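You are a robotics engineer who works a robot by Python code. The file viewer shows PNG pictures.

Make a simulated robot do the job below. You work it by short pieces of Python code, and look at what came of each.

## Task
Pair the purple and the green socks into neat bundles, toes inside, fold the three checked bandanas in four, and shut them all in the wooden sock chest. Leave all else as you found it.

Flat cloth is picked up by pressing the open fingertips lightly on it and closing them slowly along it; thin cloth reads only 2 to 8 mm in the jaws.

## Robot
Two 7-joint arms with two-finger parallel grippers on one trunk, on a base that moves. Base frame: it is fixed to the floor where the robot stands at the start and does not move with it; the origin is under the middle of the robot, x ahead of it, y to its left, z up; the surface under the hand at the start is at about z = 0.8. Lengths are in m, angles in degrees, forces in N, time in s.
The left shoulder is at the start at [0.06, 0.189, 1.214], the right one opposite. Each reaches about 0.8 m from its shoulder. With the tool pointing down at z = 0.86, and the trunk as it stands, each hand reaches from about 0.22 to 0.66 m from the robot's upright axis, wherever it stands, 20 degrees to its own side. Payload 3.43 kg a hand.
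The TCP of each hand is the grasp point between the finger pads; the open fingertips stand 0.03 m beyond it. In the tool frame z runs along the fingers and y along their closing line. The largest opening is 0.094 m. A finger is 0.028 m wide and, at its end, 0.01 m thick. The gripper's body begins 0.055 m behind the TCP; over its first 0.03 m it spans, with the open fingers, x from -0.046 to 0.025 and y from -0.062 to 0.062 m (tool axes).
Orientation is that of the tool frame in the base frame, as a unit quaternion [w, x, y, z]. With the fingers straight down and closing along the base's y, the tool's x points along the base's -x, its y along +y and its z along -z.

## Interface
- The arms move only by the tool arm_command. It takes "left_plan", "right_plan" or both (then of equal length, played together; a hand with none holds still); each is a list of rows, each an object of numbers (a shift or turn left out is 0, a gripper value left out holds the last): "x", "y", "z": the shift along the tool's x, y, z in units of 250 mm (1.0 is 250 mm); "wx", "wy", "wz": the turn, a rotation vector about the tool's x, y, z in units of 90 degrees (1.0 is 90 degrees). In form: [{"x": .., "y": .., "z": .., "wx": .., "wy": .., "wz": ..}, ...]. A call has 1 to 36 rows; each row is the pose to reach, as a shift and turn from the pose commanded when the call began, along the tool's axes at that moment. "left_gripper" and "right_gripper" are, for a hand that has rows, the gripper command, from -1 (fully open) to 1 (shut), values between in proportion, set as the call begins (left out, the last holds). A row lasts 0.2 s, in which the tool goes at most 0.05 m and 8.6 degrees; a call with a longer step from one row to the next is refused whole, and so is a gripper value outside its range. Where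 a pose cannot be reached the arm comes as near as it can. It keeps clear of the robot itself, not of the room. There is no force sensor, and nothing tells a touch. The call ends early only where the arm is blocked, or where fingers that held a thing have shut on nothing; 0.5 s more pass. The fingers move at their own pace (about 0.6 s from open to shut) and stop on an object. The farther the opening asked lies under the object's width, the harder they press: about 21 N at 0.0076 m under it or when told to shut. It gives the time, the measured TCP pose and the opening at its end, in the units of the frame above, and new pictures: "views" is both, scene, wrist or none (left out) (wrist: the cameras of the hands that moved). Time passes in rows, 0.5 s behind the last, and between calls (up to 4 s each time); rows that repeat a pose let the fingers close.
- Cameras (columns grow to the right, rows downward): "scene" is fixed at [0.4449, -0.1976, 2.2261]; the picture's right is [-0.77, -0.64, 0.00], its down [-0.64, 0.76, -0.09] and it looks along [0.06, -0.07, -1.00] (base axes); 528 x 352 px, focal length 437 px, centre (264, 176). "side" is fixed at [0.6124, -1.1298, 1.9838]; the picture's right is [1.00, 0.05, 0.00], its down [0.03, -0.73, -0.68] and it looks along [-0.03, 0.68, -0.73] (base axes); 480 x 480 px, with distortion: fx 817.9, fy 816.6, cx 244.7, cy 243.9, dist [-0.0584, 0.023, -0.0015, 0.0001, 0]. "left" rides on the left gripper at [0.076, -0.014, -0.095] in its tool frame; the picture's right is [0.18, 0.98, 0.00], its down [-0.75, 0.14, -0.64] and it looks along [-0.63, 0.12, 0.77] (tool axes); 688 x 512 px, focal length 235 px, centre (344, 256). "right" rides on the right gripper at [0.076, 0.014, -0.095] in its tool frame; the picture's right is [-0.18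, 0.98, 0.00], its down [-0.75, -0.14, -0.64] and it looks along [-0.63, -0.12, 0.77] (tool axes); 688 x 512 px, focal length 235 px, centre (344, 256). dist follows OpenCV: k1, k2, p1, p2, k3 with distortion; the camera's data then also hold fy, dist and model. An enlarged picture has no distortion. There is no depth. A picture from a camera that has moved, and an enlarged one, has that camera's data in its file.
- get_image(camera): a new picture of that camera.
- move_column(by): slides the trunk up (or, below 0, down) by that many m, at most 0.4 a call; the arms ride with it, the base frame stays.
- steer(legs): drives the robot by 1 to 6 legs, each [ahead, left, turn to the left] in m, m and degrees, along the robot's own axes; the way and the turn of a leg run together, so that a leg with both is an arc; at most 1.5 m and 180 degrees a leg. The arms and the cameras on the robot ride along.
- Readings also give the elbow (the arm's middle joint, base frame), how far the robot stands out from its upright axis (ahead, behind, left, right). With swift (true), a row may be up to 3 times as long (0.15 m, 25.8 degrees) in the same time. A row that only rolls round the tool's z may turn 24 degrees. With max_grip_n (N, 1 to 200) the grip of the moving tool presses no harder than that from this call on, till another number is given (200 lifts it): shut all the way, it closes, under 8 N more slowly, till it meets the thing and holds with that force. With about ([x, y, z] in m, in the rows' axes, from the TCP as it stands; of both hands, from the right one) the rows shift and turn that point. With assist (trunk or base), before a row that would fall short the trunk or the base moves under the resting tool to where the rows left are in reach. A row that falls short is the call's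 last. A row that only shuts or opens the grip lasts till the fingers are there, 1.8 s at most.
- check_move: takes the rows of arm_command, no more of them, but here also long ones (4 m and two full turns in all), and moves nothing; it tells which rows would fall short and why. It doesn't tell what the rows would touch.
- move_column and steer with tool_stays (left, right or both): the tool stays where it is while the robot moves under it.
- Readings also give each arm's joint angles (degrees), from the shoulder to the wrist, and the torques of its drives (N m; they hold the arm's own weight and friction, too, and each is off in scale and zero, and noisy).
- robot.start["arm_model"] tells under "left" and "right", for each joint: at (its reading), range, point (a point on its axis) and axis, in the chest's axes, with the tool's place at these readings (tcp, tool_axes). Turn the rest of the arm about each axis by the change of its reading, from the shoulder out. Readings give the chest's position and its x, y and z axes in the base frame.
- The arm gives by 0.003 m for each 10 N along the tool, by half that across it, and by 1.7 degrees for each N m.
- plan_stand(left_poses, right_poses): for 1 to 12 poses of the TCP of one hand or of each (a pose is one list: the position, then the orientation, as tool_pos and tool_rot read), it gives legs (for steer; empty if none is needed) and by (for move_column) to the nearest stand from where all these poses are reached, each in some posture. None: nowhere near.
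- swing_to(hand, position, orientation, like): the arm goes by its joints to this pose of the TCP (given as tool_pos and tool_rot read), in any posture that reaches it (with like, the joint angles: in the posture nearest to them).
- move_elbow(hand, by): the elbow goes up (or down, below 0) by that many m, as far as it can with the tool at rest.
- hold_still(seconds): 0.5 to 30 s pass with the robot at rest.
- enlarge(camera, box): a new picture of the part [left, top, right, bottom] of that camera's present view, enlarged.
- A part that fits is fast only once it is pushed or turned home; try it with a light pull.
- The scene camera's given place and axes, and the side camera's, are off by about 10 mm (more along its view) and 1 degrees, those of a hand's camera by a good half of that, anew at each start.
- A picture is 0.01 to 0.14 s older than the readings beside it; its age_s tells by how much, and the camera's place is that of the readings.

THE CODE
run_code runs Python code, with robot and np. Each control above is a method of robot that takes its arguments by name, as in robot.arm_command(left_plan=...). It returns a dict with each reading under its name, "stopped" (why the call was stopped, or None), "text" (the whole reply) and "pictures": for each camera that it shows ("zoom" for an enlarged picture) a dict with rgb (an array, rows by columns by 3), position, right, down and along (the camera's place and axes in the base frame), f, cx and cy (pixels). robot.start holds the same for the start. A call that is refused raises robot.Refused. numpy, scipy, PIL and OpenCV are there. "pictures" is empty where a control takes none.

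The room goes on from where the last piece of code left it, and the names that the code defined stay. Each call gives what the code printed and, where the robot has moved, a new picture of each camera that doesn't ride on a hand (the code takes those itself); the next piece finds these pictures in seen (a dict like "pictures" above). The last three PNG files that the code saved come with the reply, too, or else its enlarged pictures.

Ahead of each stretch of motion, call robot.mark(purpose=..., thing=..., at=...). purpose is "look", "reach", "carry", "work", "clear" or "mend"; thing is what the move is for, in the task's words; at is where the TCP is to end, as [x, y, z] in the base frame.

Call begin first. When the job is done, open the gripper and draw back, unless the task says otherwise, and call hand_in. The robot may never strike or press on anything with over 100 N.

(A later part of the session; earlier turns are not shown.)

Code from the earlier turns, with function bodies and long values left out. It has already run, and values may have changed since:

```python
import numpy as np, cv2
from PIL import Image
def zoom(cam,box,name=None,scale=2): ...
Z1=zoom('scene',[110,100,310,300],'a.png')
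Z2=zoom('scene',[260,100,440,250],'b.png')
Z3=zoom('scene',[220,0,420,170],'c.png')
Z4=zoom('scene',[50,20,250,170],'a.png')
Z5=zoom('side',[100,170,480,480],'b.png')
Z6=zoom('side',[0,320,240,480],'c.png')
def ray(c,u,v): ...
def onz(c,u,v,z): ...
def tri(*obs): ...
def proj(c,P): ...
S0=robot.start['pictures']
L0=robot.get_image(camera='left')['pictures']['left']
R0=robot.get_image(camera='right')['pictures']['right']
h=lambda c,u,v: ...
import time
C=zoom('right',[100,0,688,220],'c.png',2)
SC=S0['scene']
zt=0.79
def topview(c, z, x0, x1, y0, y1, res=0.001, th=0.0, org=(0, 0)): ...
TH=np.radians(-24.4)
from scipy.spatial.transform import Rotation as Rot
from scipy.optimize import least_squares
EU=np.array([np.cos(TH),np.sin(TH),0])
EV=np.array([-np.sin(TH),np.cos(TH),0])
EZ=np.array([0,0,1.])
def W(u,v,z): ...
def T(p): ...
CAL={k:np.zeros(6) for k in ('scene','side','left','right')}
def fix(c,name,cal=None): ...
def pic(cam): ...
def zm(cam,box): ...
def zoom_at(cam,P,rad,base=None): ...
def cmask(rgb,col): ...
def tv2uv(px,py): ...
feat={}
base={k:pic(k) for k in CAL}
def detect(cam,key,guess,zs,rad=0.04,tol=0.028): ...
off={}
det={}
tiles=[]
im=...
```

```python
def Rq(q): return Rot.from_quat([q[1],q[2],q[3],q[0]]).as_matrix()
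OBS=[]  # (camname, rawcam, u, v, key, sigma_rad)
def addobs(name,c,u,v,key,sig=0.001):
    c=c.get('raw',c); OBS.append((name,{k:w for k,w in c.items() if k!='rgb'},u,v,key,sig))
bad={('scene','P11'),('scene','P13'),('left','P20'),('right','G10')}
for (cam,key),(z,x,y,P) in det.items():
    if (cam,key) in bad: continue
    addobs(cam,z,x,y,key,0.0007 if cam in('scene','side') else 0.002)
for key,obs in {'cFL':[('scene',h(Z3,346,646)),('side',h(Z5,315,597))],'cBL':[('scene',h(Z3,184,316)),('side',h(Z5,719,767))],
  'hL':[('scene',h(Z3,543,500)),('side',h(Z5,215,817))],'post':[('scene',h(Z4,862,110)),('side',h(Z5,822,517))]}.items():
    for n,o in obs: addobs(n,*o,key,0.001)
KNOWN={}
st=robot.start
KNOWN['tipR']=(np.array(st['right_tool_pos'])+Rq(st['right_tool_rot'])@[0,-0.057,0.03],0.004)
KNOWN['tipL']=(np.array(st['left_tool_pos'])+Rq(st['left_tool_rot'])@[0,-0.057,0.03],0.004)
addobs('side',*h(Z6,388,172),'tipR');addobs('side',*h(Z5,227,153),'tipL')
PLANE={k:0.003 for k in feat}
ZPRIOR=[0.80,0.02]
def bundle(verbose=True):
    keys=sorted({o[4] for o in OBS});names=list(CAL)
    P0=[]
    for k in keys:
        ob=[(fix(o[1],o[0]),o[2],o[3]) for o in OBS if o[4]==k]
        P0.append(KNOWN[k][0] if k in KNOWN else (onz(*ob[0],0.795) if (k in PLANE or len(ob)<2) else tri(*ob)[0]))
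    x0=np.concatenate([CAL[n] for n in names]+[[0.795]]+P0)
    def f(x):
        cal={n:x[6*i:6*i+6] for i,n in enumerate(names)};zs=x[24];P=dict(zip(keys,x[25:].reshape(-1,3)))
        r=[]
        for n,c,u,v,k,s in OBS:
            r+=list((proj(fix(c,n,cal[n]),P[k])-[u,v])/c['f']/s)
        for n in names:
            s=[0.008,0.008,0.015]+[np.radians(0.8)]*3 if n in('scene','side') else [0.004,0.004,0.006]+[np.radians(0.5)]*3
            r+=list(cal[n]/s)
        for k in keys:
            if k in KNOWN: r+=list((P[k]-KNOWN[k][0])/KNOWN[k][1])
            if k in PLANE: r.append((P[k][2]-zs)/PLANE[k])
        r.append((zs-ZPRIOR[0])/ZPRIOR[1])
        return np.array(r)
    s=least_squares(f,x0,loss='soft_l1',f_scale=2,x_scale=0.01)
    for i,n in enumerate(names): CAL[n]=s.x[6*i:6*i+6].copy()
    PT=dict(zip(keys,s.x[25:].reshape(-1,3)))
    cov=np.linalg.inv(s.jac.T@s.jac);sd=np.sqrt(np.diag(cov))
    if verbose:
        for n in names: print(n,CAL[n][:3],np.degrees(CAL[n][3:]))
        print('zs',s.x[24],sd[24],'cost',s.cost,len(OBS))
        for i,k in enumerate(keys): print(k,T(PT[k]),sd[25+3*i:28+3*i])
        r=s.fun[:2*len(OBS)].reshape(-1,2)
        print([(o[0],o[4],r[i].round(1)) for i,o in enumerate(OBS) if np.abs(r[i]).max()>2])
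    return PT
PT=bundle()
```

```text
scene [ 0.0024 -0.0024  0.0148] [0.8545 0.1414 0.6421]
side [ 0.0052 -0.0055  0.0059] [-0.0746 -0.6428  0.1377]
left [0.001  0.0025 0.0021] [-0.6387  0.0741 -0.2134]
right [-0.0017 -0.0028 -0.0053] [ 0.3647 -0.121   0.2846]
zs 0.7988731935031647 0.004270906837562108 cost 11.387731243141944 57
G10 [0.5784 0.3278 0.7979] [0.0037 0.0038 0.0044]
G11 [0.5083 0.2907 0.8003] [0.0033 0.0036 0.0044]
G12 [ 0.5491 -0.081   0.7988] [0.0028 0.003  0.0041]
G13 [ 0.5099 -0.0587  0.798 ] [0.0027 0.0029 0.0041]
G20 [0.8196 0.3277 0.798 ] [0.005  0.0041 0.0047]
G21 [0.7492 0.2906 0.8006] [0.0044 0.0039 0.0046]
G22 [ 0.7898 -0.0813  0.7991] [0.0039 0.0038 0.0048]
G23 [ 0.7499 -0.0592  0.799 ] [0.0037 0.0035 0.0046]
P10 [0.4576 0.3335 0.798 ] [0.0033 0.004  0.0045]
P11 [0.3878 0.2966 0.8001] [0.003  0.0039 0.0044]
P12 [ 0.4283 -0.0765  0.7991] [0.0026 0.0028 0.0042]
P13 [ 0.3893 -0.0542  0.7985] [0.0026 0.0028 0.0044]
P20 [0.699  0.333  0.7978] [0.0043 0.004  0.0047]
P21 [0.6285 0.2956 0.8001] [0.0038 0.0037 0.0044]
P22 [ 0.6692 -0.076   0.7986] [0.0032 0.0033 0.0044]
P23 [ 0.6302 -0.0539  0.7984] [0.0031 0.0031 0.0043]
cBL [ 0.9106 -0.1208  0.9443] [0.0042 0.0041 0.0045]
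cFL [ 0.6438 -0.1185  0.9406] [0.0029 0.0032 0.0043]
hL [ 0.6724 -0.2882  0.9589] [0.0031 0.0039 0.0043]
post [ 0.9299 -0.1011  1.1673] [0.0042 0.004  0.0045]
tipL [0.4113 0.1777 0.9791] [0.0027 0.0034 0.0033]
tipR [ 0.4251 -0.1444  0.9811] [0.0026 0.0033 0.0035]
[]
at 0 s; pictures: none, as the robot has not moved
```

```python
AM=robot.start['arm_model']
def fk(side,q):
    m=AM[side];R=np.eye(3);t=np.zeros(3);pts=[];axs=[]
    for i in range(7):
        p=np.array(m['point'][i]);a=np.array(m['axis'][i]);a=a/np.linalg.norm(a)
        pts.append(R@p+t);axs.append(R@a)
        Ri=Rot.from_rotvec(a*np.radians(q[i]-m['at'][i])).as_matrix()
        t=R@(p-Ri@p)+t;R=R@Ri
    return R@np.array(m['tcp'])+t,R@np.array(m['tool_axes']).T,np.array(pts),np.array(axs)
def ik(side,p,R,q0=None,stand=(0.15,0.05,1.214,0)):
    # p,R in table frame; stand=(u,v,chest z,heading rel. to table)
    m=AM[side];lo,hi=np.array(m['range']).T
    Rz=Rot.from_euler('z',stand[3],degrees=True).as_matrix()
    pc=Rz.T@(np.array(p)-stand[:3]);Rc=Rz.T@R
    q0=np.clip(np.array(m['at'] if q0 is None else q0,float),lo+1.1,hi-1.1)
    def f(q):
        a,b,_,_=fk(side,q)
        return np.concatenate([(a-pc),0.2*Rot.from_matrix(b@Rc.T).as_rotvec(),2e-6*(q-q0)])
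    s=least_squares(f,q0,bounds=(lo+1,hi-1),x_scale=30,max_nfev=60)
    return s.x,np.linalg.norm(s.fun[:6])
def ori(yaw=0,lean=(0,0)):
    # table frame. yaw 0: fingers down, closing along v, camera toward the robot. lean=(du,dv) degrees: fingers point that way
    R=Rot.from_euler('z',yaw,degrees=True).as_matrix()@np.diag([-1.,1,-1])
    return Rot.from_rotvec(np.radians([lean[1],-lean[0],0])).as_matrix()@R
for su in (0.14,0.17,0.20):
  for zc in (1.214,1.12):
    out=[]
    for side,p,R in [('left',(0.80,0.28,0.825),ori(28)),('right',(0.79,-0.035,0.825),ori(-28)),('left',(0.44,0.28,0.825),ori(28)),('right',(0.425,-0.035,0.825),ori(-28)),('left',(0.80,0.28,0.825),ori(28,(15,8))),('right',(0.43,-0.035,0.95),ori(-28))]:
        q,e=ik(side,p,R,stand=(su,0.08,zc,0));out.append(round(e,4))
    print(su,zc,out)
Cc=fix(C,'right')
for n,p in {'legL':h(Cc,770,290),'legL2':h(Cc,780,265),'legR':h(Cc,313,122),'legR2':h(Cc,313,155),'green leg':h(Cc,855,245),'wheel':h(Cc,600,110)}.items():
    print(n,T(onz(*p,0)))
Z1c,Z2c,Z3c,Z4c=[fix(z,'scene') for z in (Z1,Z2,Z3,Z4)];Z5c=fix(Z5,'side')
for n,p in {'FL':(fix(L0,'left'),427,172),'FR':h(Z2c,938,374),'F mid':h(Z2c,460,615),'F mid2':h(Z1c,570,660),'left edge':h(Z1c,200,215),'back':h(Z4c,372,540),'back2':h(Z4c,875,297),'right':h(Z2c,742,0)}.items():
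    print(n,T(onz(*p,0.795)))
for p in [(346,646),(184,316),(711,64),(883,382)]: print(T(onz(*h(Z3c,*p),0.942)))
Rc=fix(R0,'right')
print('handle',T(tri(h(Z3c,543,500),h(Z5c,215,817))[0]),T(tri(h(Z3c,660,442),h(Z5c,134,942))[0]),T(tri(h(Z3c,660,442),(Rc,68,357))[0]))
```

```text
0.14 1.214 [np.float64(0.0272), np.float64(0.0238), np.float64(0.0), np.float64(0.0), np.float64(0.0), np.float64(0.0)]
0.14 1.12 [np.float64(0.022), np.float64(0.0191), np.float64(0.0), np.float64(0.0), np.float64(0.0), np.float64(0.0)]
0.17 1.214 [np.float64(0.0091), np.float64(0.006), np.float64(0.0), np.float64(0.0), np.float64(0.0), np.float64(0.0)]
0.17 1.12 [np.float64(0.0068), np.float64(0.0042), np.float64(0.0), np.float64(0.0), np.float64(0.0), np.float64(0.0)]
0.2 1.214 [np.float64(0.0), np.float64(0.0), np.float64(0.0), np.float64(0.0), np.float64(0.0), np.float64(0.0)]
0.2 1.12 [np.float64(0.0), np.float64(0.0), np.float64(0.0), np.float64(0.0), np.float64(0.0), np.float64(0.0)]
legL [0.4277 0.2798 0.    ]
legL2 [0.3882 0.279  0.    ]
legR [ 0.3855 -0.5005  0.    ]
legR2 [ 0.4262 -0.5025  0.    ]
green leg [0.3308 0.3896 0.    ]
wheel [ 0.2683 -0.0798  0.    ]
FL [0.3575 0.3435 0.795 ]
FR [ 0.3585 -0.5678  0.795 ]
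F mid [ 0.3586 -0.194   0.795 ]
F mid2 [0.3612 0.211  0.795 ]
left edge [0.8787 0.3424 0.795 ]
back [0.9574 0.3069 0.795 ]
back2 [ 0.9584 -0.0856  0.795 ]
right [ 0.6536 -0.5715  0.795 ]
[ 0.6441 -0.118   0.942 ]
[ 0.9117 -0.1209  0.942 ]
[ 0.9111 -0.5511  0.942 ]
[ 0.644  -0.5505  0.942 ]
handle [ 0.6725 -0.2882  0.9589] [ 0.6732 -0.3777  0.9678] [ 0.6737 -0.378   0.9644]
at 0 s; pictures: none, as the robot has not moved
```

```python
a=zoom('scene',[230,220,450,352],'a.png',2)
b=zoom('side',[0,0,240,480],'b.png',2)
def quat(R):
    q=Rot.from_matrix(R).as_quat();return [float(q[3]),float(q[0]),float(q[1]),float(q[2])]
RT=np.stack([EU,EV,EZ],1)  # table->base
def pose7(p,R): return [float(x) for x in RT@np.array(p)]+quat(RT@R)
r=robot.plan_stand(left_poses=[pose7((0.80,0.28,0.825),ori(28)),pose7((0.44,0.28,0.825),ori(28))],right_poses=[pose7((0.79,-0.035,0.825),ori(-28)),pose7((0.425,-0.035,0.825),ori(-28))])
print(r['text'])
```

```text
legs: [[0.375, -0.15, 0.0], [0.0, 0.0, -15.0]]
by: 0.1
at 0 s; pictures: scene, side, a.png, b.png
```

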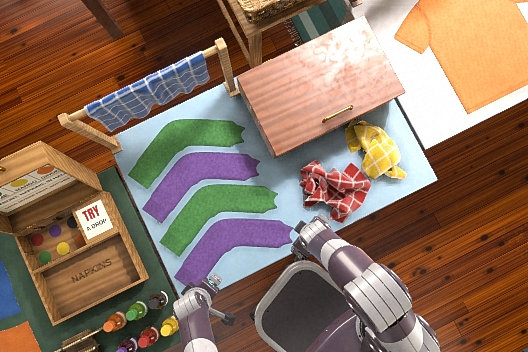

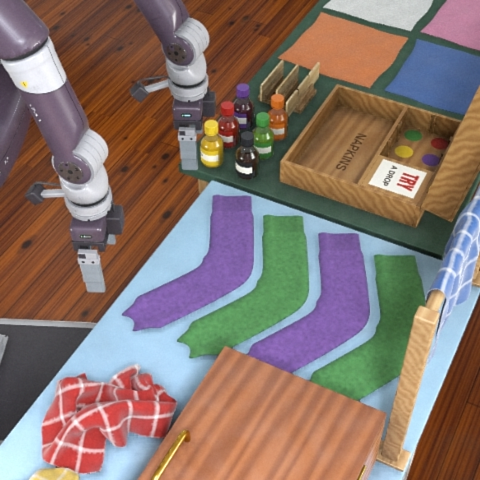

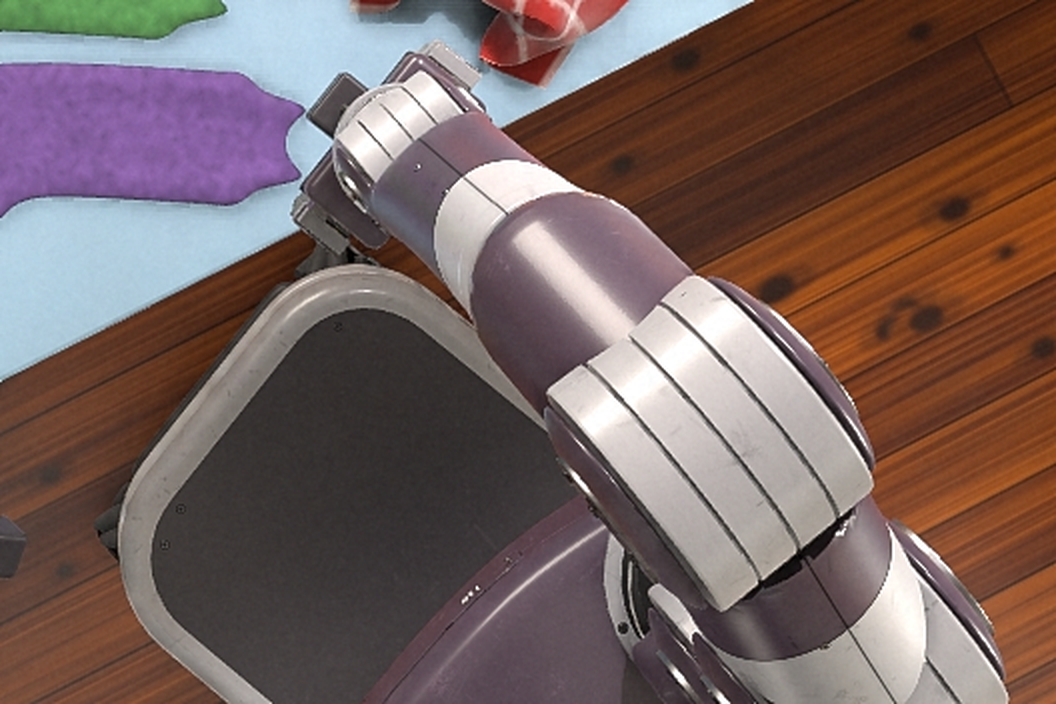

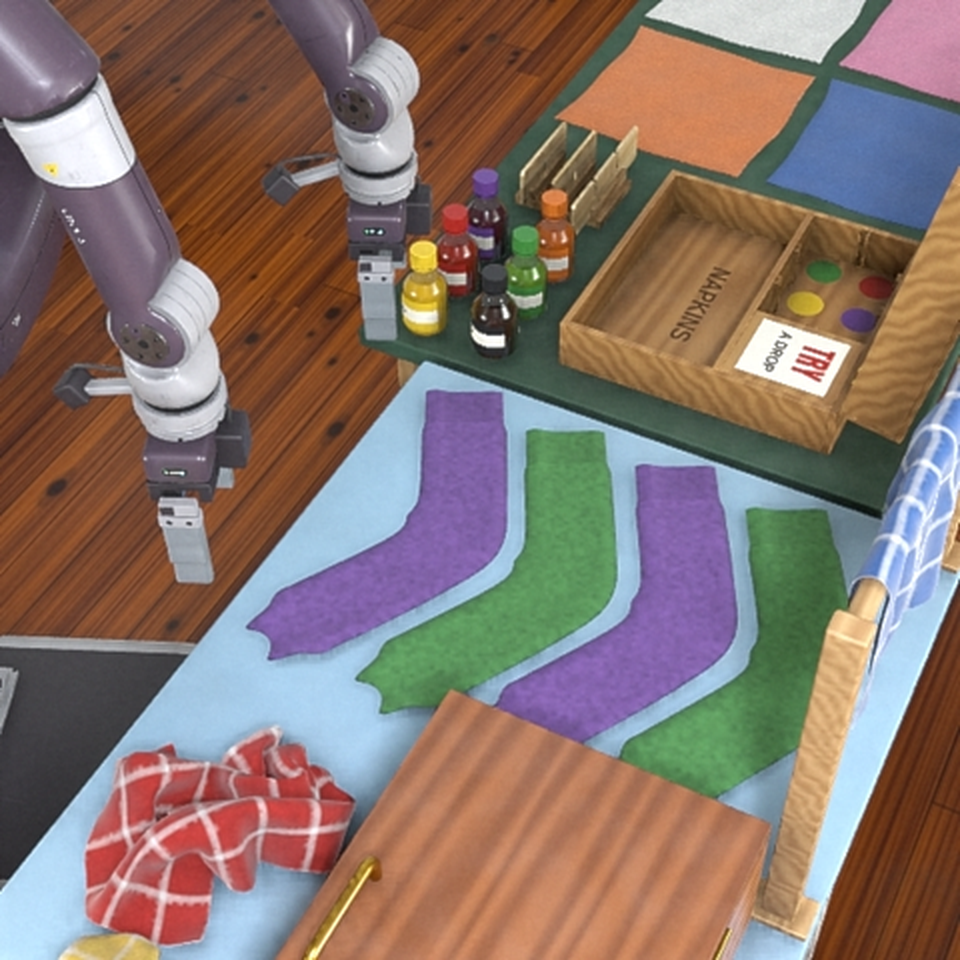

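```python
from scipy.spatial.transform import Slerp
ST={'r':robot.start}
def meas(side,r=None):
    r=r or ST['r']; return T(np.array(r[side+'_tool_pos'])),RT.T@Rq(r[side+'_tool_rot'])
CMD={s:meas(s) for s in('left','right')}
def rows_from(side,poses,start=None):
    p0,R0_=start or CMD[side];out=[]
    for p,R in poses:
        d=R0_.T@(np.array(p)-p0)/0.25;w=Rot.from_matrix(R0_.T@R).as_rotvec()/(np.pi/2)
        out.append(dict(zip(('x','y','z','wx','wy','wz'),[float(x) for x in np.r_[d,w]])))
    return out
def hyp(side,poses,stand):
    # poses in table frame as if the robot stood at (u,v) facing the table
    x,y,hd=ST['r']['robot x, y, heading'];Rz=Rot.from_euler('z',hd,degrees=True).as_matrix()
    ps=[(T(Rz@(np.array(p)-[stand[0],stand[1],0])+[x,y,0]),RT.T@Rz@R) for p,R in poses]
    return robot.check_move(**{side+'_plan':rows_from(side,ps)})['text']
for su in (0.15,0.18):
    print(su)
    print('L far',hyp('left',[((0.80,0.28,0.825),ori(28))],(su,0.04)))
    print('L near',hyp('left',[((0.44,0.28,0.825),ori(28))],(su,0.04)))
    print('R far',hyp('right',[((0.79,-0.035,0.825),ori(-28))],(su,0.04)))
    print('R near',hyp('right',[((0.425,-0.035,0.825),ori(-28))],(su,0.04)))
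    print('R near mid',hyp('right',[((0.40,0.12,0.825),ori(0))],(su,0.04)))
    print('R near mid hi',hyp('right',[((0.40,0.12,1.0),ori(0))],(su,0.04)))
SCc=fix(a,'scene')
for z in (1.0,1.1,1.2): print(onz(*h(SCc,470,590),z))
```

```text
0.15
L far left hand would fall short: row 1 (row 1: joint 6 at its end (1 is at the shoulder); short by 0.047 m and 4.0 degrees; no clear posture reaches the last pose from here; it does with the base 0.1 m ahead and 0.0 to the left; it does with the tool turned by [14.0, -27.0, 0.0] degrees about the base axes; with assist the robot looks for a place from which the rows are in reach)
L near every row is in reach
R far right hand would fall short: row 1 (row 1: joint 6 at its end (1 is at the shoulder); short by 0.035 m and 2.0 degrees; no clear posture reaches the last pose from here; it does with the base 0.1 m ahead and 0.0 to the left; it does with the tool turned by [9.0, -29.0, 0.0] degrees about the base axes; with assist the robot looks for a place from which the rows are in reach)
R near every row is in reach
R near mid every row is in reach
R near mid hi right hand would fall short: row 1 (row 1: the arm would meet the robot's body; short by 0.037 m and 0.0 degrees; the last pose is in reach with the trunk moved by -0.05 m; with assist the robot looks for a place from which the rows are in reach)
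0.18
L far every row is in reach
L near every row is in reach
R far every row is in reach
R near every row is in reach
R near mid every row is in reach
R near mid hi right hand would fall short: row 1 (row 1: the arm would meet the robot's body; short by 0.118 m and 0.0 degrees; the last pose is in reach with the trunk moved by -0.05 m; with assist the robot looks for a place from which the rows are in reach)
[ 0.1303 -0.0901  1.    ]
[ 0.1564 -0.0993  1.1   ]
[ 0.1824 -0.1086  1.2   ]
at 0 s; pictures: scene, side
```

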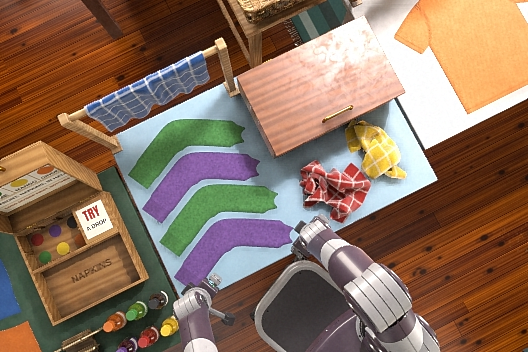

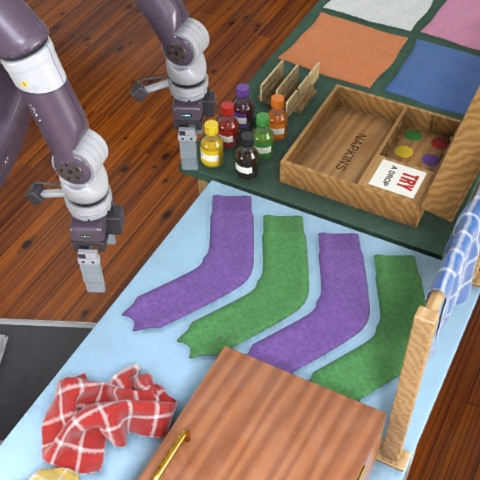

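```python
def upd(r,reset=False):
    ST['r']=r
    if reset:
        for s in CMD: CMD[s]=meas(s)
def status(r=None):
    r=r or ST['r']
    for s in('left','right'):
        p,R=meas(s,r);e=Rot.from_matrix(R@CMD[s][1].T).as_rotvec()
        print(s,'pos',p,'err mm',((p-CMD[s][0])*1000).round(1),'deg',np.degrees(e).round(1),'gap',r[s+'_finger_gap'],'q',r[s+'_joint angles'])
    x,y,hd=r['robot x, y, heading'];print('t',r['time'],'stand',T([x,y,0])[:2],round(hd-np.degrees(TH),2),'chest z',r['chest position'][2],'stopped',r['stopped'])
def leg_to(u,v,hd=0):
    x,y,h0=ST['r']['robot x, y, heading'];dth=np.radians(hd-h0)+TH
    d=W(u,v,0)[:2]-[x,y];a=-(np.radians(h0)+dth/2)
    d=np.array([[np.cos(a),-np.sin(a)],[np.sin(a),np.cos(a)]])@d/np.sinc(dth/2/np.pi)
    return [float(d[0]),float(d[1]),float(np.degrees(dth))]
lg=leg_to(0.182,0.022);print(lg)
robot.mark(purpose='reach',thing='purple sock',at=[float(x) for x in W(0.63,0.07,1.008)])
t0=time.time()
r=robot.steer(legs=[lg]);upd(r,True);status();print(r['text'],time.time()-t0)
Lp=pic('left');Rp=pic('right');Image.fromarray(Lp['rgb']).save('a.png');Image.fromarray(Rp['rgb']).save('b.png')
```

```text
[0.1827396395509771, -0.01429662989589366, -24.3]
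left pos [0.6246 0.0723 1.0078] err mm [0. 0. 0.] deg [0. 0. 0.] gap 0.094 q [-19.8, 33.4, 17.7, 94.9, 0.4, 34.5, 19.6]
right pos [ 0.5054 -0.2243  1.012 ] err mm [0. 0. 0.] deg [0. 0. 0.] gap 0.094 q [12.5, 14.6, 24.3, 125.3, 0.1, 15.9, -13.0]
t 2.1 stand [0.1777 0.0236] 0.2 chest z 1.2136 stopped None
time: 2.1
left_tool_pos: [0.5987, -0.1922, 1.0078]
left_tool_rot: [-0.006, 0.21, 0.978, 0.001]
left_finger_gap: 0.094
left_joint angles: [-19.8, 33.4, 17.7, 94.9, 0.4, 34.5, 19.6]
left_joint torques: [-0.66, -12.89, -8.18, -2.96, 0.07, 0.02, 0.03]
left_elbow: [0.4691, -0.0651, 1.4191]
right_tool_pos: [0.3676, -0.4131, 1.012]
right_tool_rot: [-0.002, 0.207, 0.978, 0.001]
right_finger_gap: 0.094
right_joint angles: [12.5, 14.6, 24.3, 125.3, 0.1, 15.9, -13.0]
right_joint torques: [1.2, -9.57, -6.96, -1.52, 0.0, -0.02, -0.14]
right_elbow: [0.2799, -0.3467, 1.4689]
trunk travel left (down, up): [-0.786, 0.204]
robot x, y, heading: [0.1716, -0.0519, -24.2]
stands out: [0.5, 0.26, 0.27, 0.31]
chest position: [0.1724, -0.0531, 1.2136]
chest axes: [[0.9112, -0.412, -0.0028], [0.412, 0.9112, 0.0009], [0.0021, -0.002, 1.0]] 2.0424461364746094
at 2 s; pictures: scene, side, a.png, b.png
```

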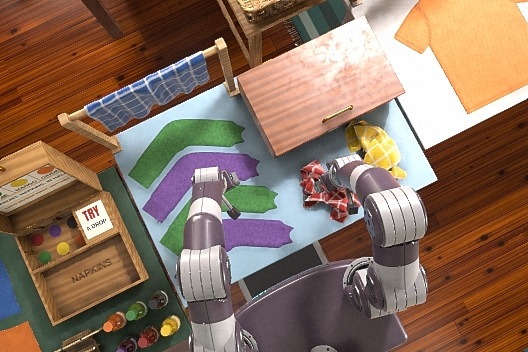

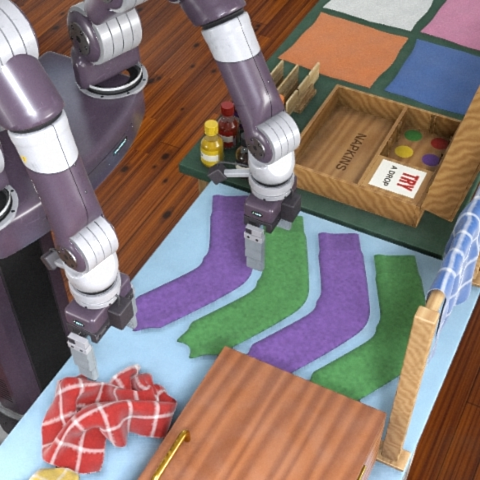

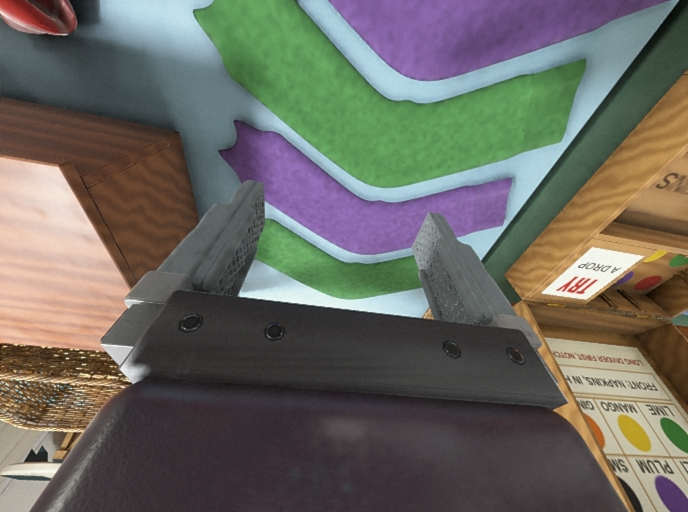

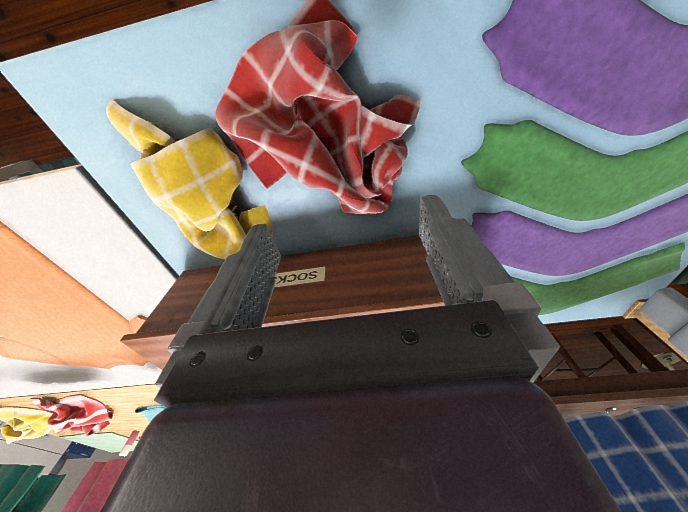

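```python
base={k:pic(k) for k in CAL}
tiles=[];det2={}
for cam in ('scene','left','right'):
    row=[]
    for key in feat:
        r=detect(cam,key,T(PT[key])[:2],0.799,rad=0.03,tol=0.012)
        t=np.zeros((90,90,3),np.uint8)
        if r:
            det2[cam,key]=r;z,x,y,P=r
            im=z['rgb'].copy();cv2.circle(im,(int(x),int(y)),5,(255,0,0),2)
            im=np.pad(im,((90,90),(90,90),(0,0)));t=cv2.resize(im[int(y):int(y)+180,int(x):int(x)+180],(90,90),interpolation=cv2.INTER_AREA)
        row.append(t)
    tiles.append(np.hstack(row))
Image.fromarray(np.vstack(tiles)).save('a.png')
for key in feat: print(key,[ (((det2[c,key][3]-T(PT[key])[:2])*1000).round(1) if (c,key) in det2 else None) for c in ('scene','left','right')])
_=zoom('right',[0,370,150,480],'b.png',1)
RR=zm('right',[80,0,430,262]);Image.fromarray(RR['rgb']).resize((1376,1024),Image.LANCZOS).save('c.png')
```

```text
G20 [array([0.2, 0.4]), None, array([-8.6, -1.7])]
G21 [array([0.3, 0.2]), None, array([0.2, 2.1])]
G22 [array([0.4, 0.2]), None, None]
G23 [array([0.4, 0.1]), None, None]
P20 [array([0.2, 0. ]), array([-1.3,  1.6]), None]
P21 [array([-0. ,  0.2]), array([-0.1,  4.3]), None]
P22 [array([-0.3, -0.4]), array([-0.6,  2.2]), None]
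P23 [array([-0.5, -0.3]), array([-1.2,  2. ]), array([ 0.2, -0.3])]
G10 [array([ 0.2, -0.1]), array([-0.5,  2.8]), None]
G11 [array([2.1, 1.6]), array([-1.5,  5.7]), None]
G12 [array([-0.8, -0.3]), array([-2.2,  1.8]), array([-1.2,  0.5])]
G13 [array([-0.7, -0.2]), None, array([-0.7,  0.3])]
P10 [array([ 0.8, -0.7]), array([0.9, 2.9]), None]
P11 [None, None, None]
P12 [array([-0.6, -0.2]), None, array([-0.2,  0.7])]
P13 [array([-0.9, -0.2]), None, None]
at 2 s; pictures: a.png, b.png, c.png
```

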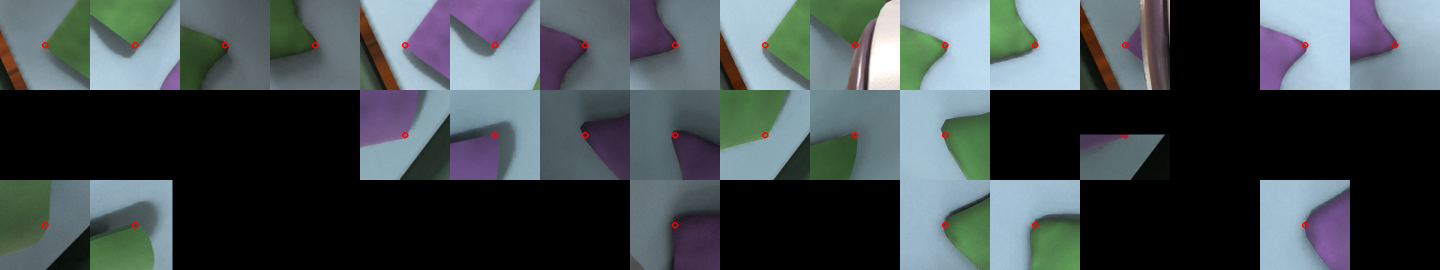

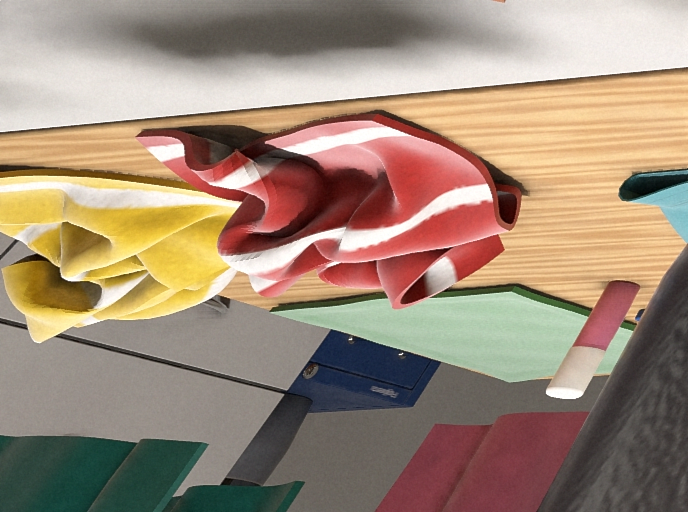

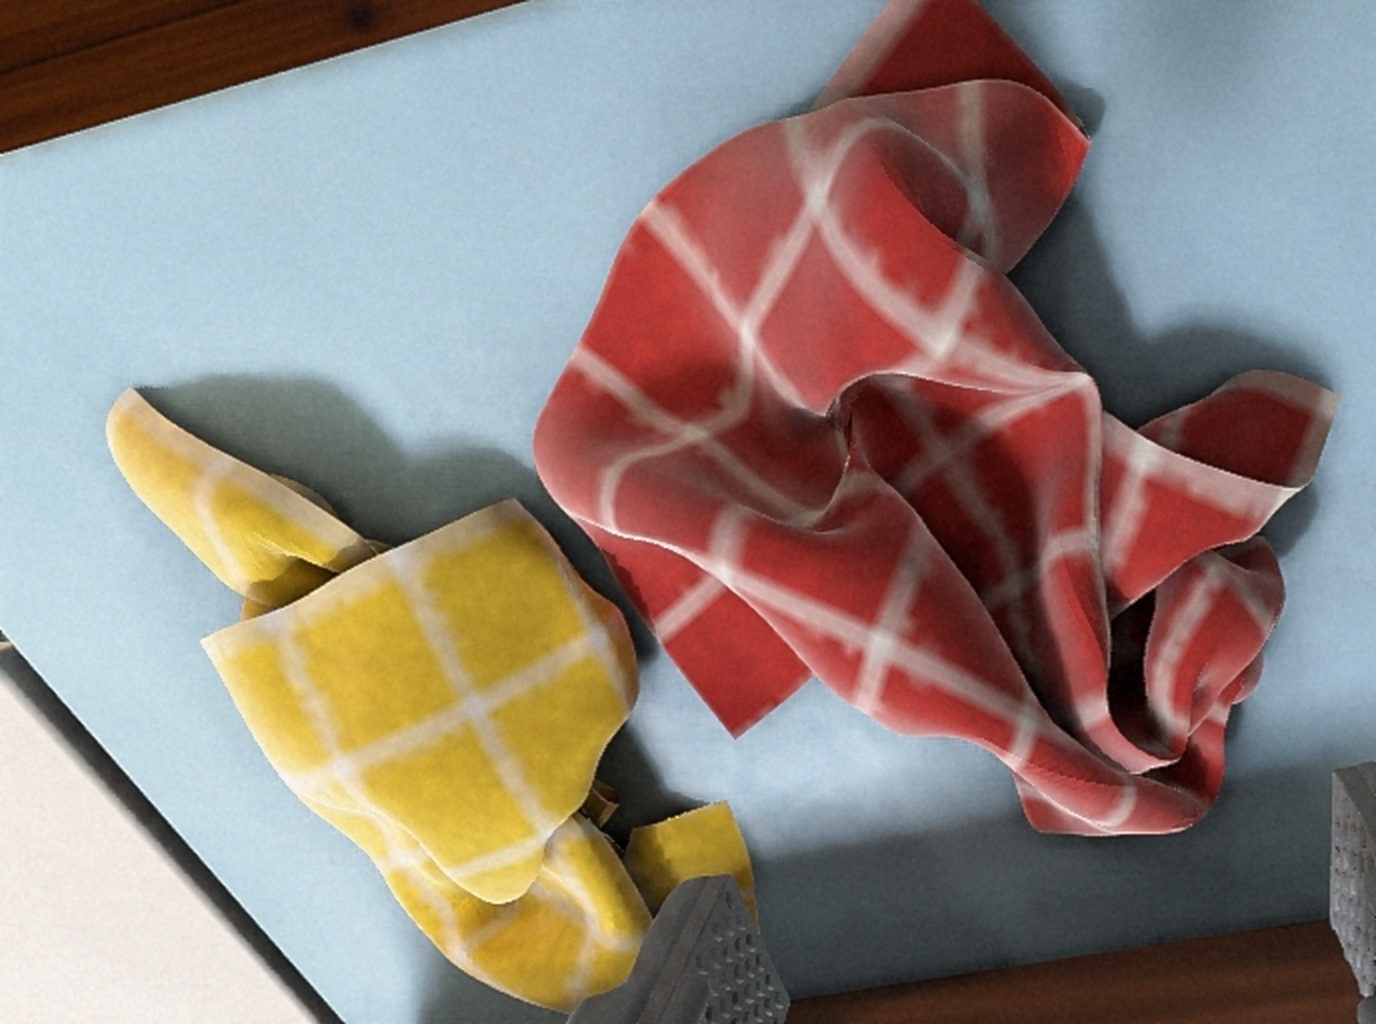

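```python
for k in [('left','P20'),('left','P21'),('left','P23'),('left','G10'),('left','G11'),('left','G12'),('right','G21'),('right','G12'),('right','G13'),('right','P12'),('scene','P13')]:
    z,x,y,P=det2[k];addobs(k[0],z,x,y,k[1],0.004 if k[0]!='scene' else 0.0007)
PT=bundle(False)
from scipy.interpolate import PchipInterpolator, CubicSpline
def g_of(gap): return float(np.clip(1-2*gap/0.094,-1,1))
def plan(L=None,R=None,step=0.04,rot=7.5,n=None,hold=0,ease=True,start=None):
    ways={s:[(start or CMD)[s]]+[(np.array(p,float),Rm) for p,Rm in w] for s,w in(('left',L),('right',R)) if w}
    m=max(len(w) for w in ways.values())
    for s,w in ways.items():
        while len(w)<m: w.append(w[-1])
    seg=np.array([max(max(np.linalg.norm(w[i+1][0]-w[i][0])/step,np.degrees(Rot.from_matrix(w[i+1][1]@w[i][1].T).magnitude())/rot) for w in ways.values()) for i in range(m-1)])
    seg=np.maximum(seg,0.3);tt=np.r_[0,np.cumsum(seg)]
    N=n or max(1,int(np.ceil(tt[-1]*(1.15 if ease else 1))))
    while True:
        x=np.arange(1,N+1)/N
        if ease and N>2:
            a=min(0.3,1.6/N);vm=1/(1-a)
            x=np.where(x<a,vm*x*x/(2*a),np.where(x>1-a,1-vm*(1-x)**2/(2*a),vm*(x-a/2)))
        t=np.clip(x*tt[-1],0,tt[-1]);out={};ok=True
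        for s,w in ways.items():
            P=PchipInterpolator(tt,np.array([a_[0] for a_ in w]))(t)
            Rs=Slerp(tt,Rot.from_matrix(np.array([a_[1] for a_ in w])))(t).as_matrix()
            out[s]=list(zip(P,Rs));pr=[w[0]]+out[s]
            for i in range(N):
                if np.linalg.norm(pr[i+1][0]-pr[i][0])>0.049 or np.degrees(Rot.from_matrix(pr[i+1][1]@pr[i][1].T).magnitude())>8.5: ok=False
            out[s]+= [out[s][-1]]*hold
        if ok: return out
        N+=1
def check(**kw):
    pl=plan(**kw);N=len(next(iter(pl.values())))
    idx=np.unique(np.linspace(0,N-1,min(N,36)).round().astype(int))
    t=robot.check_move(**{s+'_plan':rows_from(s,[pl[s][i] for i in idx]) for s in pl})['text'];print(N,'rows:',t);return t
def play(pl,gl=None,gr=None,quiet=False,**kw):
    N=len(next(iter(pl.values())));i=0
    while i<N:
        k=N-i if N-i<=36 else min(36,(N-i+1)//2)
        args={s+'_plan':rows_from(s,pl[s][i:i+k]) for s in pl}
        if i==0:
            if gl is not None: args['left_gripper']=g_of(gl)
            if gr is not None: args['right_gripper']=g_of(gr)
        r=robot.arm_command(**args,**kw);ST['r']=r
        for s in pl: CMD[s]=pl[s][i+k-1]
        i+=k
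        if r['stopped']:
            print('STOPPED',r['text']);status();upd(r,True);return r
    if not quiet: status()
    return r
def go(L=None,R=None,gl=None,gr=None,step=0.04,rot=7.5,n=None,hold=0,ease=True,quiet=False,**kw):
    return play(plan(L,R,step,rot,n,hold,ease),gl,gr,quiet,**kw)
def mark(purpose,thing,p): robot.mark(purpose=purpose,thing=thing,at=[float(x) for x in W(*p)])
def P3(uv,z): return np.array([uv[0],uv[1],z])
def save(c,name,s=1):
    im=Image.fromarray(c['rgb'] if isinstance(c,dict) else c)
    if s!=1: im=im.resize((int(im.width*s),int(im.height*s)),Image.LANCZOS)
    im.save(name)
SK={k:T(PT[k])[:2] for k in feat}
for k in SK: print(k,SK[k],T(PT[k])[2].round(4))
ac=np.array([0.467,-0.884]);at=np.array([0.49,0.872])
def ends(n): return (SK[n+'0']+SK[n+'1'])/2,(SK[n+'2']+SK[n+'3'])/2
c2,t2=ends('P2');pl_=c2+0.043*ac;pr_=t2+0.05*at
RL=ori(27.8);RR_=ori(-29)
print(pl_,pr_)
kw=dict(L=[(P3(pl_,0.90),RL),(P3(pl_,0.85),RL)],R=[(P3(pr_+[-0.02,0],0.95),RR_),(P3(pr_,0.85),RR_)])
if 'every row' in check(**kw):
    mark('reach','purple sock',P3(pr_,0.85))
    go(**kw,gl=0.05,gr=0.05)
    save(pic('left'),'a.png');save(pic('right'),'b.png')
```

```text
G20 [0.8187 0.3264] 0.8006
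G21 [0.7489 0.2894] 0.8027
G22 [ 0.7889 -0.0803] 0.8025
G23 [ 0.7494 -0.0584] 0.8021
P20 [0.6988 0.3316] 0.8004
P21 [0.6287 0.2943] 0.8032
P22 [ 0.6693 -0.0751] 0.8012
P23 [ 0.6303 -0.053 ] 0.8008
G10 [0.5791 0.3263] 0.8007
G11 [0.5091 0.2895] 0.8033
G12 [ 0.5495 -0.0799] 0.8008
G13 [ 0.5108 -0.0578] 0.7998
P10 [0.4585 0.3318] 0.801
P11 [0.389  0.2947] 0.8036
P12 [ 0.4295 -0.0755] 0.8007
P13 [ 0.3903 -0.0533] 0.8007
[0.6838 0.275 ] [ 0.6743 -0.0204]
12 rows: every row is in reach
left pos [0.6821 0.2757 0.8516] err mm [-1.7  0.7  1.6] deg [-0.2  0.1  0.2] gap 0.0498 q [8.0, 60.0, 19.9, 74.4, 0.2, 25.6, 19.8]
right pos [ 0.6732 -0.0195  0.852 ] err mm [-1.1  0.9  2. ] deg [-0.  -0.1  0.1] gap 0.0502 q [-18.3, 62.6, 16.3, 74.0, 0.0, 26.9, 47.3]
t 5.6 stand [0.1778 0.0237] 0.2 chest z 1.2135 stopped None
at 6 s; pictures: scene, side, a.png, b.png
```

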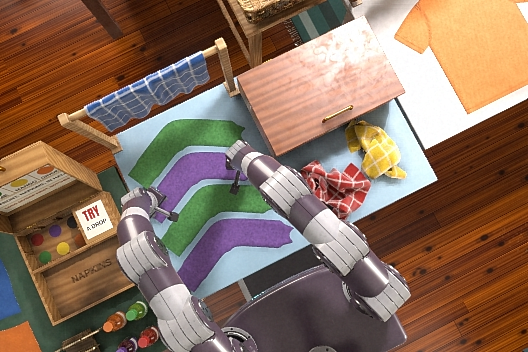

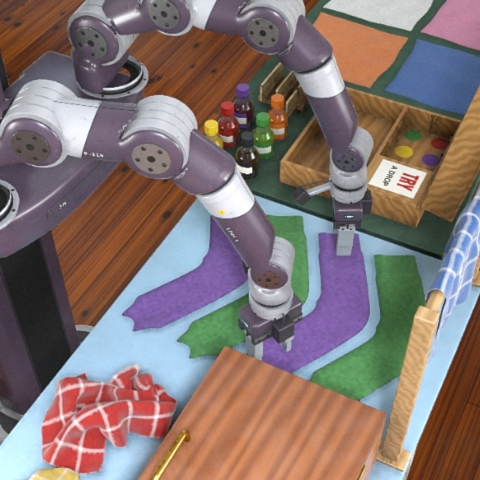

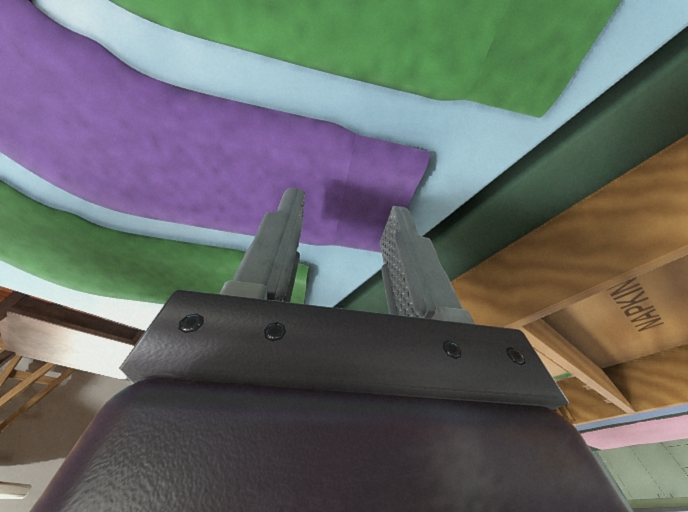

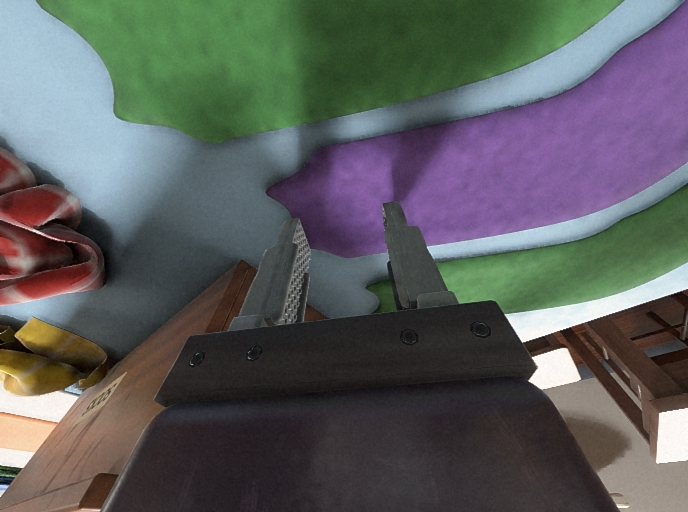

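```python
base={k:pic(k) for k in CAL}
tiles=[];det3={}
for cam,keys in (('left',['P21','G10','G21','P20']),('right',['P23','G12','G23','G13'])):
    row=[]
    for key in keys:
        r=detect(cam,key,T(PT[key])[:2],T(PT[key])[2],rad=0.02,tol=0.012)
        t=np.zeros((240,240,3),np.uint8)
        if r:
            det3[cam,key]=r;z,x,y,P=r;print(cam,key,((P-T(PT[key])[:2])*1000).round(1))
            im=z['rgb'].copy();cv2.circle(im,(int(x),int(y)),5,(255,0,0),2)
            im=np.pad(im,((120,120),(120,120),(0,0)));t=im[int(y):int(y)+240,int(x):int(x)+240]
        row.append(t)
    tiles.append(np.hstack(row))
Image.fromarray(np.vstack(tiles)).save('a.png')
print(base['left']['raw']['position'],base['right']['raw']['position'])
r=robot.get_image(camera='left');print(r['text'])
save(zm('left',[250,130,460,290]),'b.png');save(zm('side',[230,210,400,380]),'c.png',2)
```

```text
left P21 [-1.6  1.7]
left G10 [-0.9  2. ]
left G21 [-1.7  1.2]
left P20 [ 1.1 -3.2]
right P23 [-2.4  1.2]
right G12 [-1.8  1.9]
right G23 [-3.1  2.6]
right G13 [-2.3  1. ]
[ 0.6606 -0.0485  0.9466] [ 0.5705 -0.2263  0.9473]
taken
at 6 s; pictures: a.png, b.png, c.png
```

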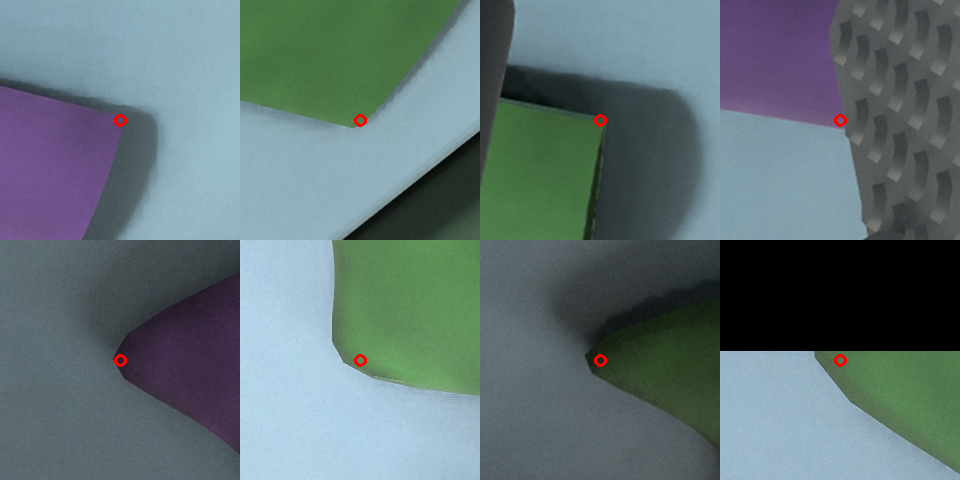

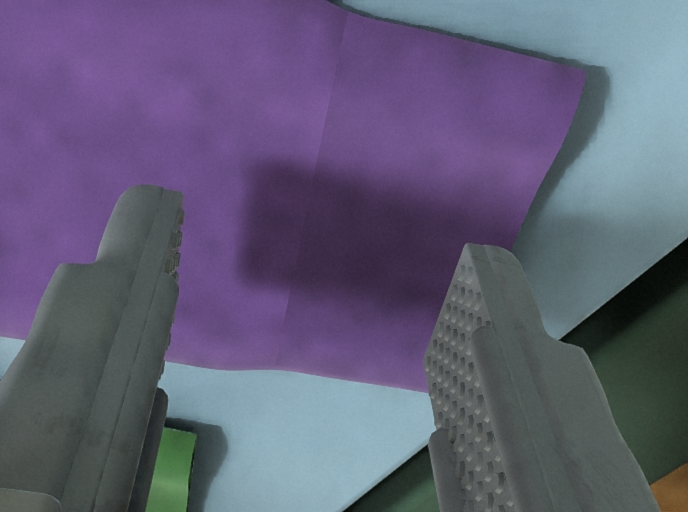

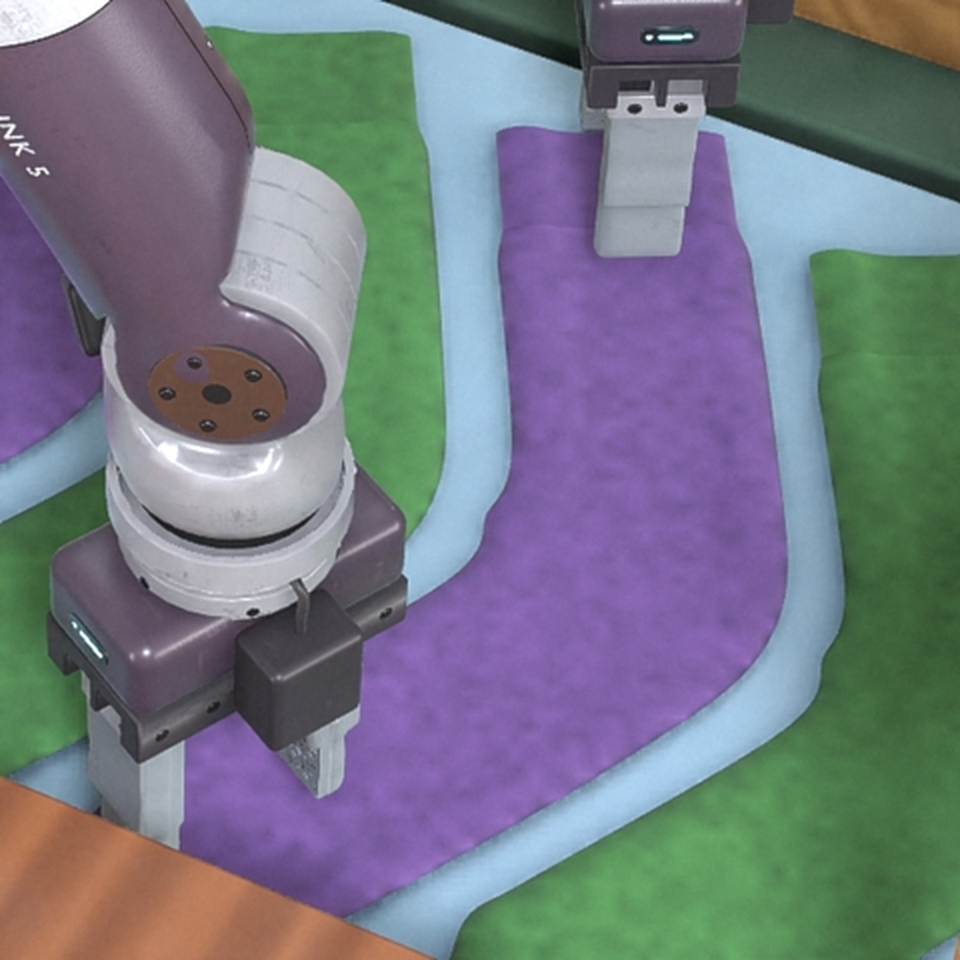

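```python
def touch(sides,zmin=0.818,dz=0.002,thr=0.0012,log=True):
    done={s:False for s in sides}
    while not all(done.values()):
        kw={}
        for s in sides:
            if not done[s]:
                p,R=CMD[s];kw['L' if s=='left' else 'R']=[(p-[0,0,dz],R)]
        r=go(**kw,n=1,quiet=True)
        for s in sides:
            p,R=meas(s);e=p-CMD[s][0]
            if log: print(s,'cmd',CMD[s][0][2].round(4),'meas',p[2].round(4),'err',(e*1000).round(1),r[s+'_joint torques'][1:4])
            if e[2]>thr or CMD[s][0][2]<=zmin: done[s]=True
        if r['stopped']: break
mark('reach','purple sock',P3(pr_,0.827))
r=go(L=[(P3(pl_,0.832),RL)],R=[(P3(pr_,0.832),RR_)],n=3)
print(r['left_joint torques'],r['right_joint torques'])
touch(['left','right'],zmin=0.823,thr=0.0017)
save(zm('left',[250,130,460,290]),'b.png');save(zm('right',[240,130,450,290]),'c.png')
```

```text
left pos [0.6817 0.2756 0.8335] err mm [-2.1  0.7  1.5] deg [-0.2  0.1  0.2] gap 0.0498 q [8.0, 62.9, 20.0, 72.2, 0.2, 24.8, 19.8]
right pos [ 0.673  -0.0198  0.8337] err mm [-1.3  0.7  1.7] deg [0.  0.  0.1] gap 0.0502 q [-18.3, 65.6, 16.3, 71.8, 0.0, 26.1, 47.3]
t 6.7 stand [0.1778 0.0237] 0.2 chest z 1.2135 stopped None
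[-0.13, -15.4, -8.22, -2.35, 0.15, -0.02, -0.05] [0.29, -16.7, -9.27, -3.01, -0.05, -0.11, -0.05]
left cmd 0.83 meas 0.8318 err [-2.3  0.8  1.8] [-15.43, -8.14, -2.26]
right cmd 0.83 meas 0.8318 err [-0.8  0.4  1.8] [-17.57, -9.32, -2.5]
at 7 s; pictures: scene, side, b.png, c.png
```

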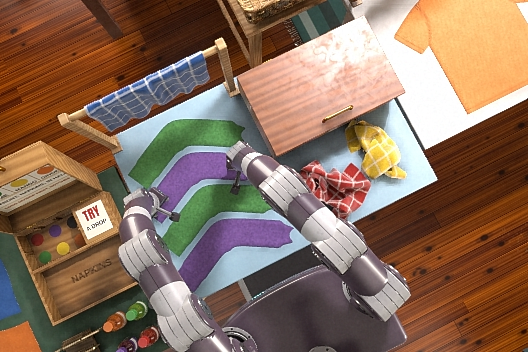

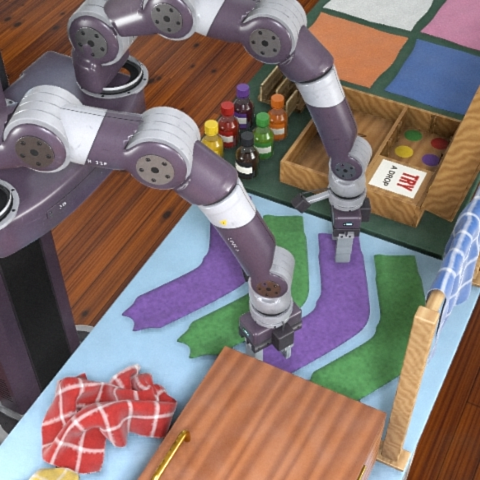

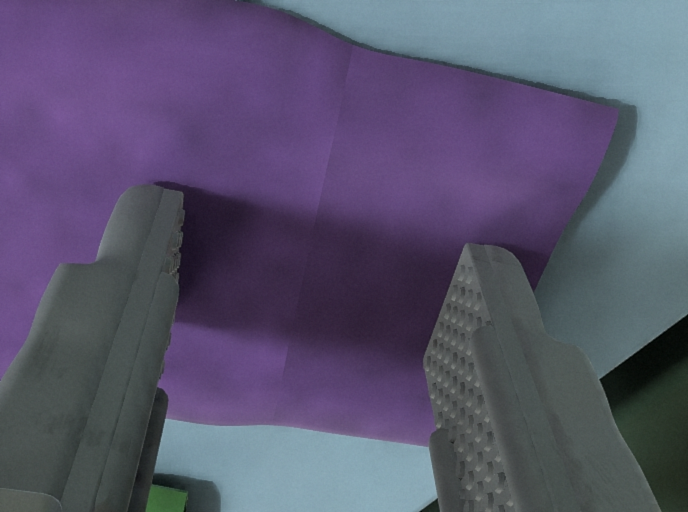

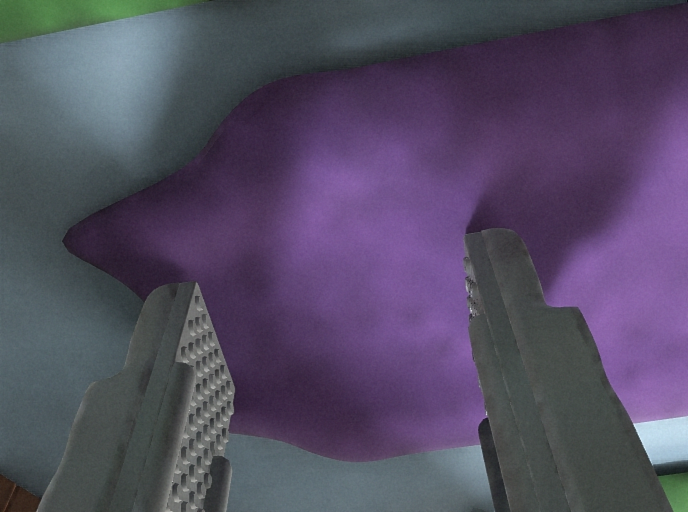

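```python
CMD['left']=(CMD['left'][0]+np.array([-0.0018,0.0007,0.0016]),CMD['left'][1])
CMD['right']=(CMD['right'][0]+np.array([-0.0011,0.0007,0.0018]),CMD['right'][1])
touch(['left','right'],zmin=0.822,dz=0.0025,thr=0.0011)
save(zm('left',[250,130,460,290]),'b.png');save(zm('right',[240,130,450,290]),'c.png')
```

```text
left cmd 0.8291 meas 0.8301 err [-0.3  0.7  1. ] [-13.99, -8.15, -2.53]
right cmd 0.8293 meas 0.8302 err [-0.1 -0.2  0.9] [-15.46, -8.5, -2.37]
left cmd 0.8266 meas 0.8297 err [-0.1  0.4  3.1] [-12.68, -7.38, -2.49]
right cmd 0.8268 meas 0.8298 err [ 0.  -0.1  3. ] [-13.07, -7.46, -1.78]
at 8 s; pictures: scene, side, b.png, c.png
```

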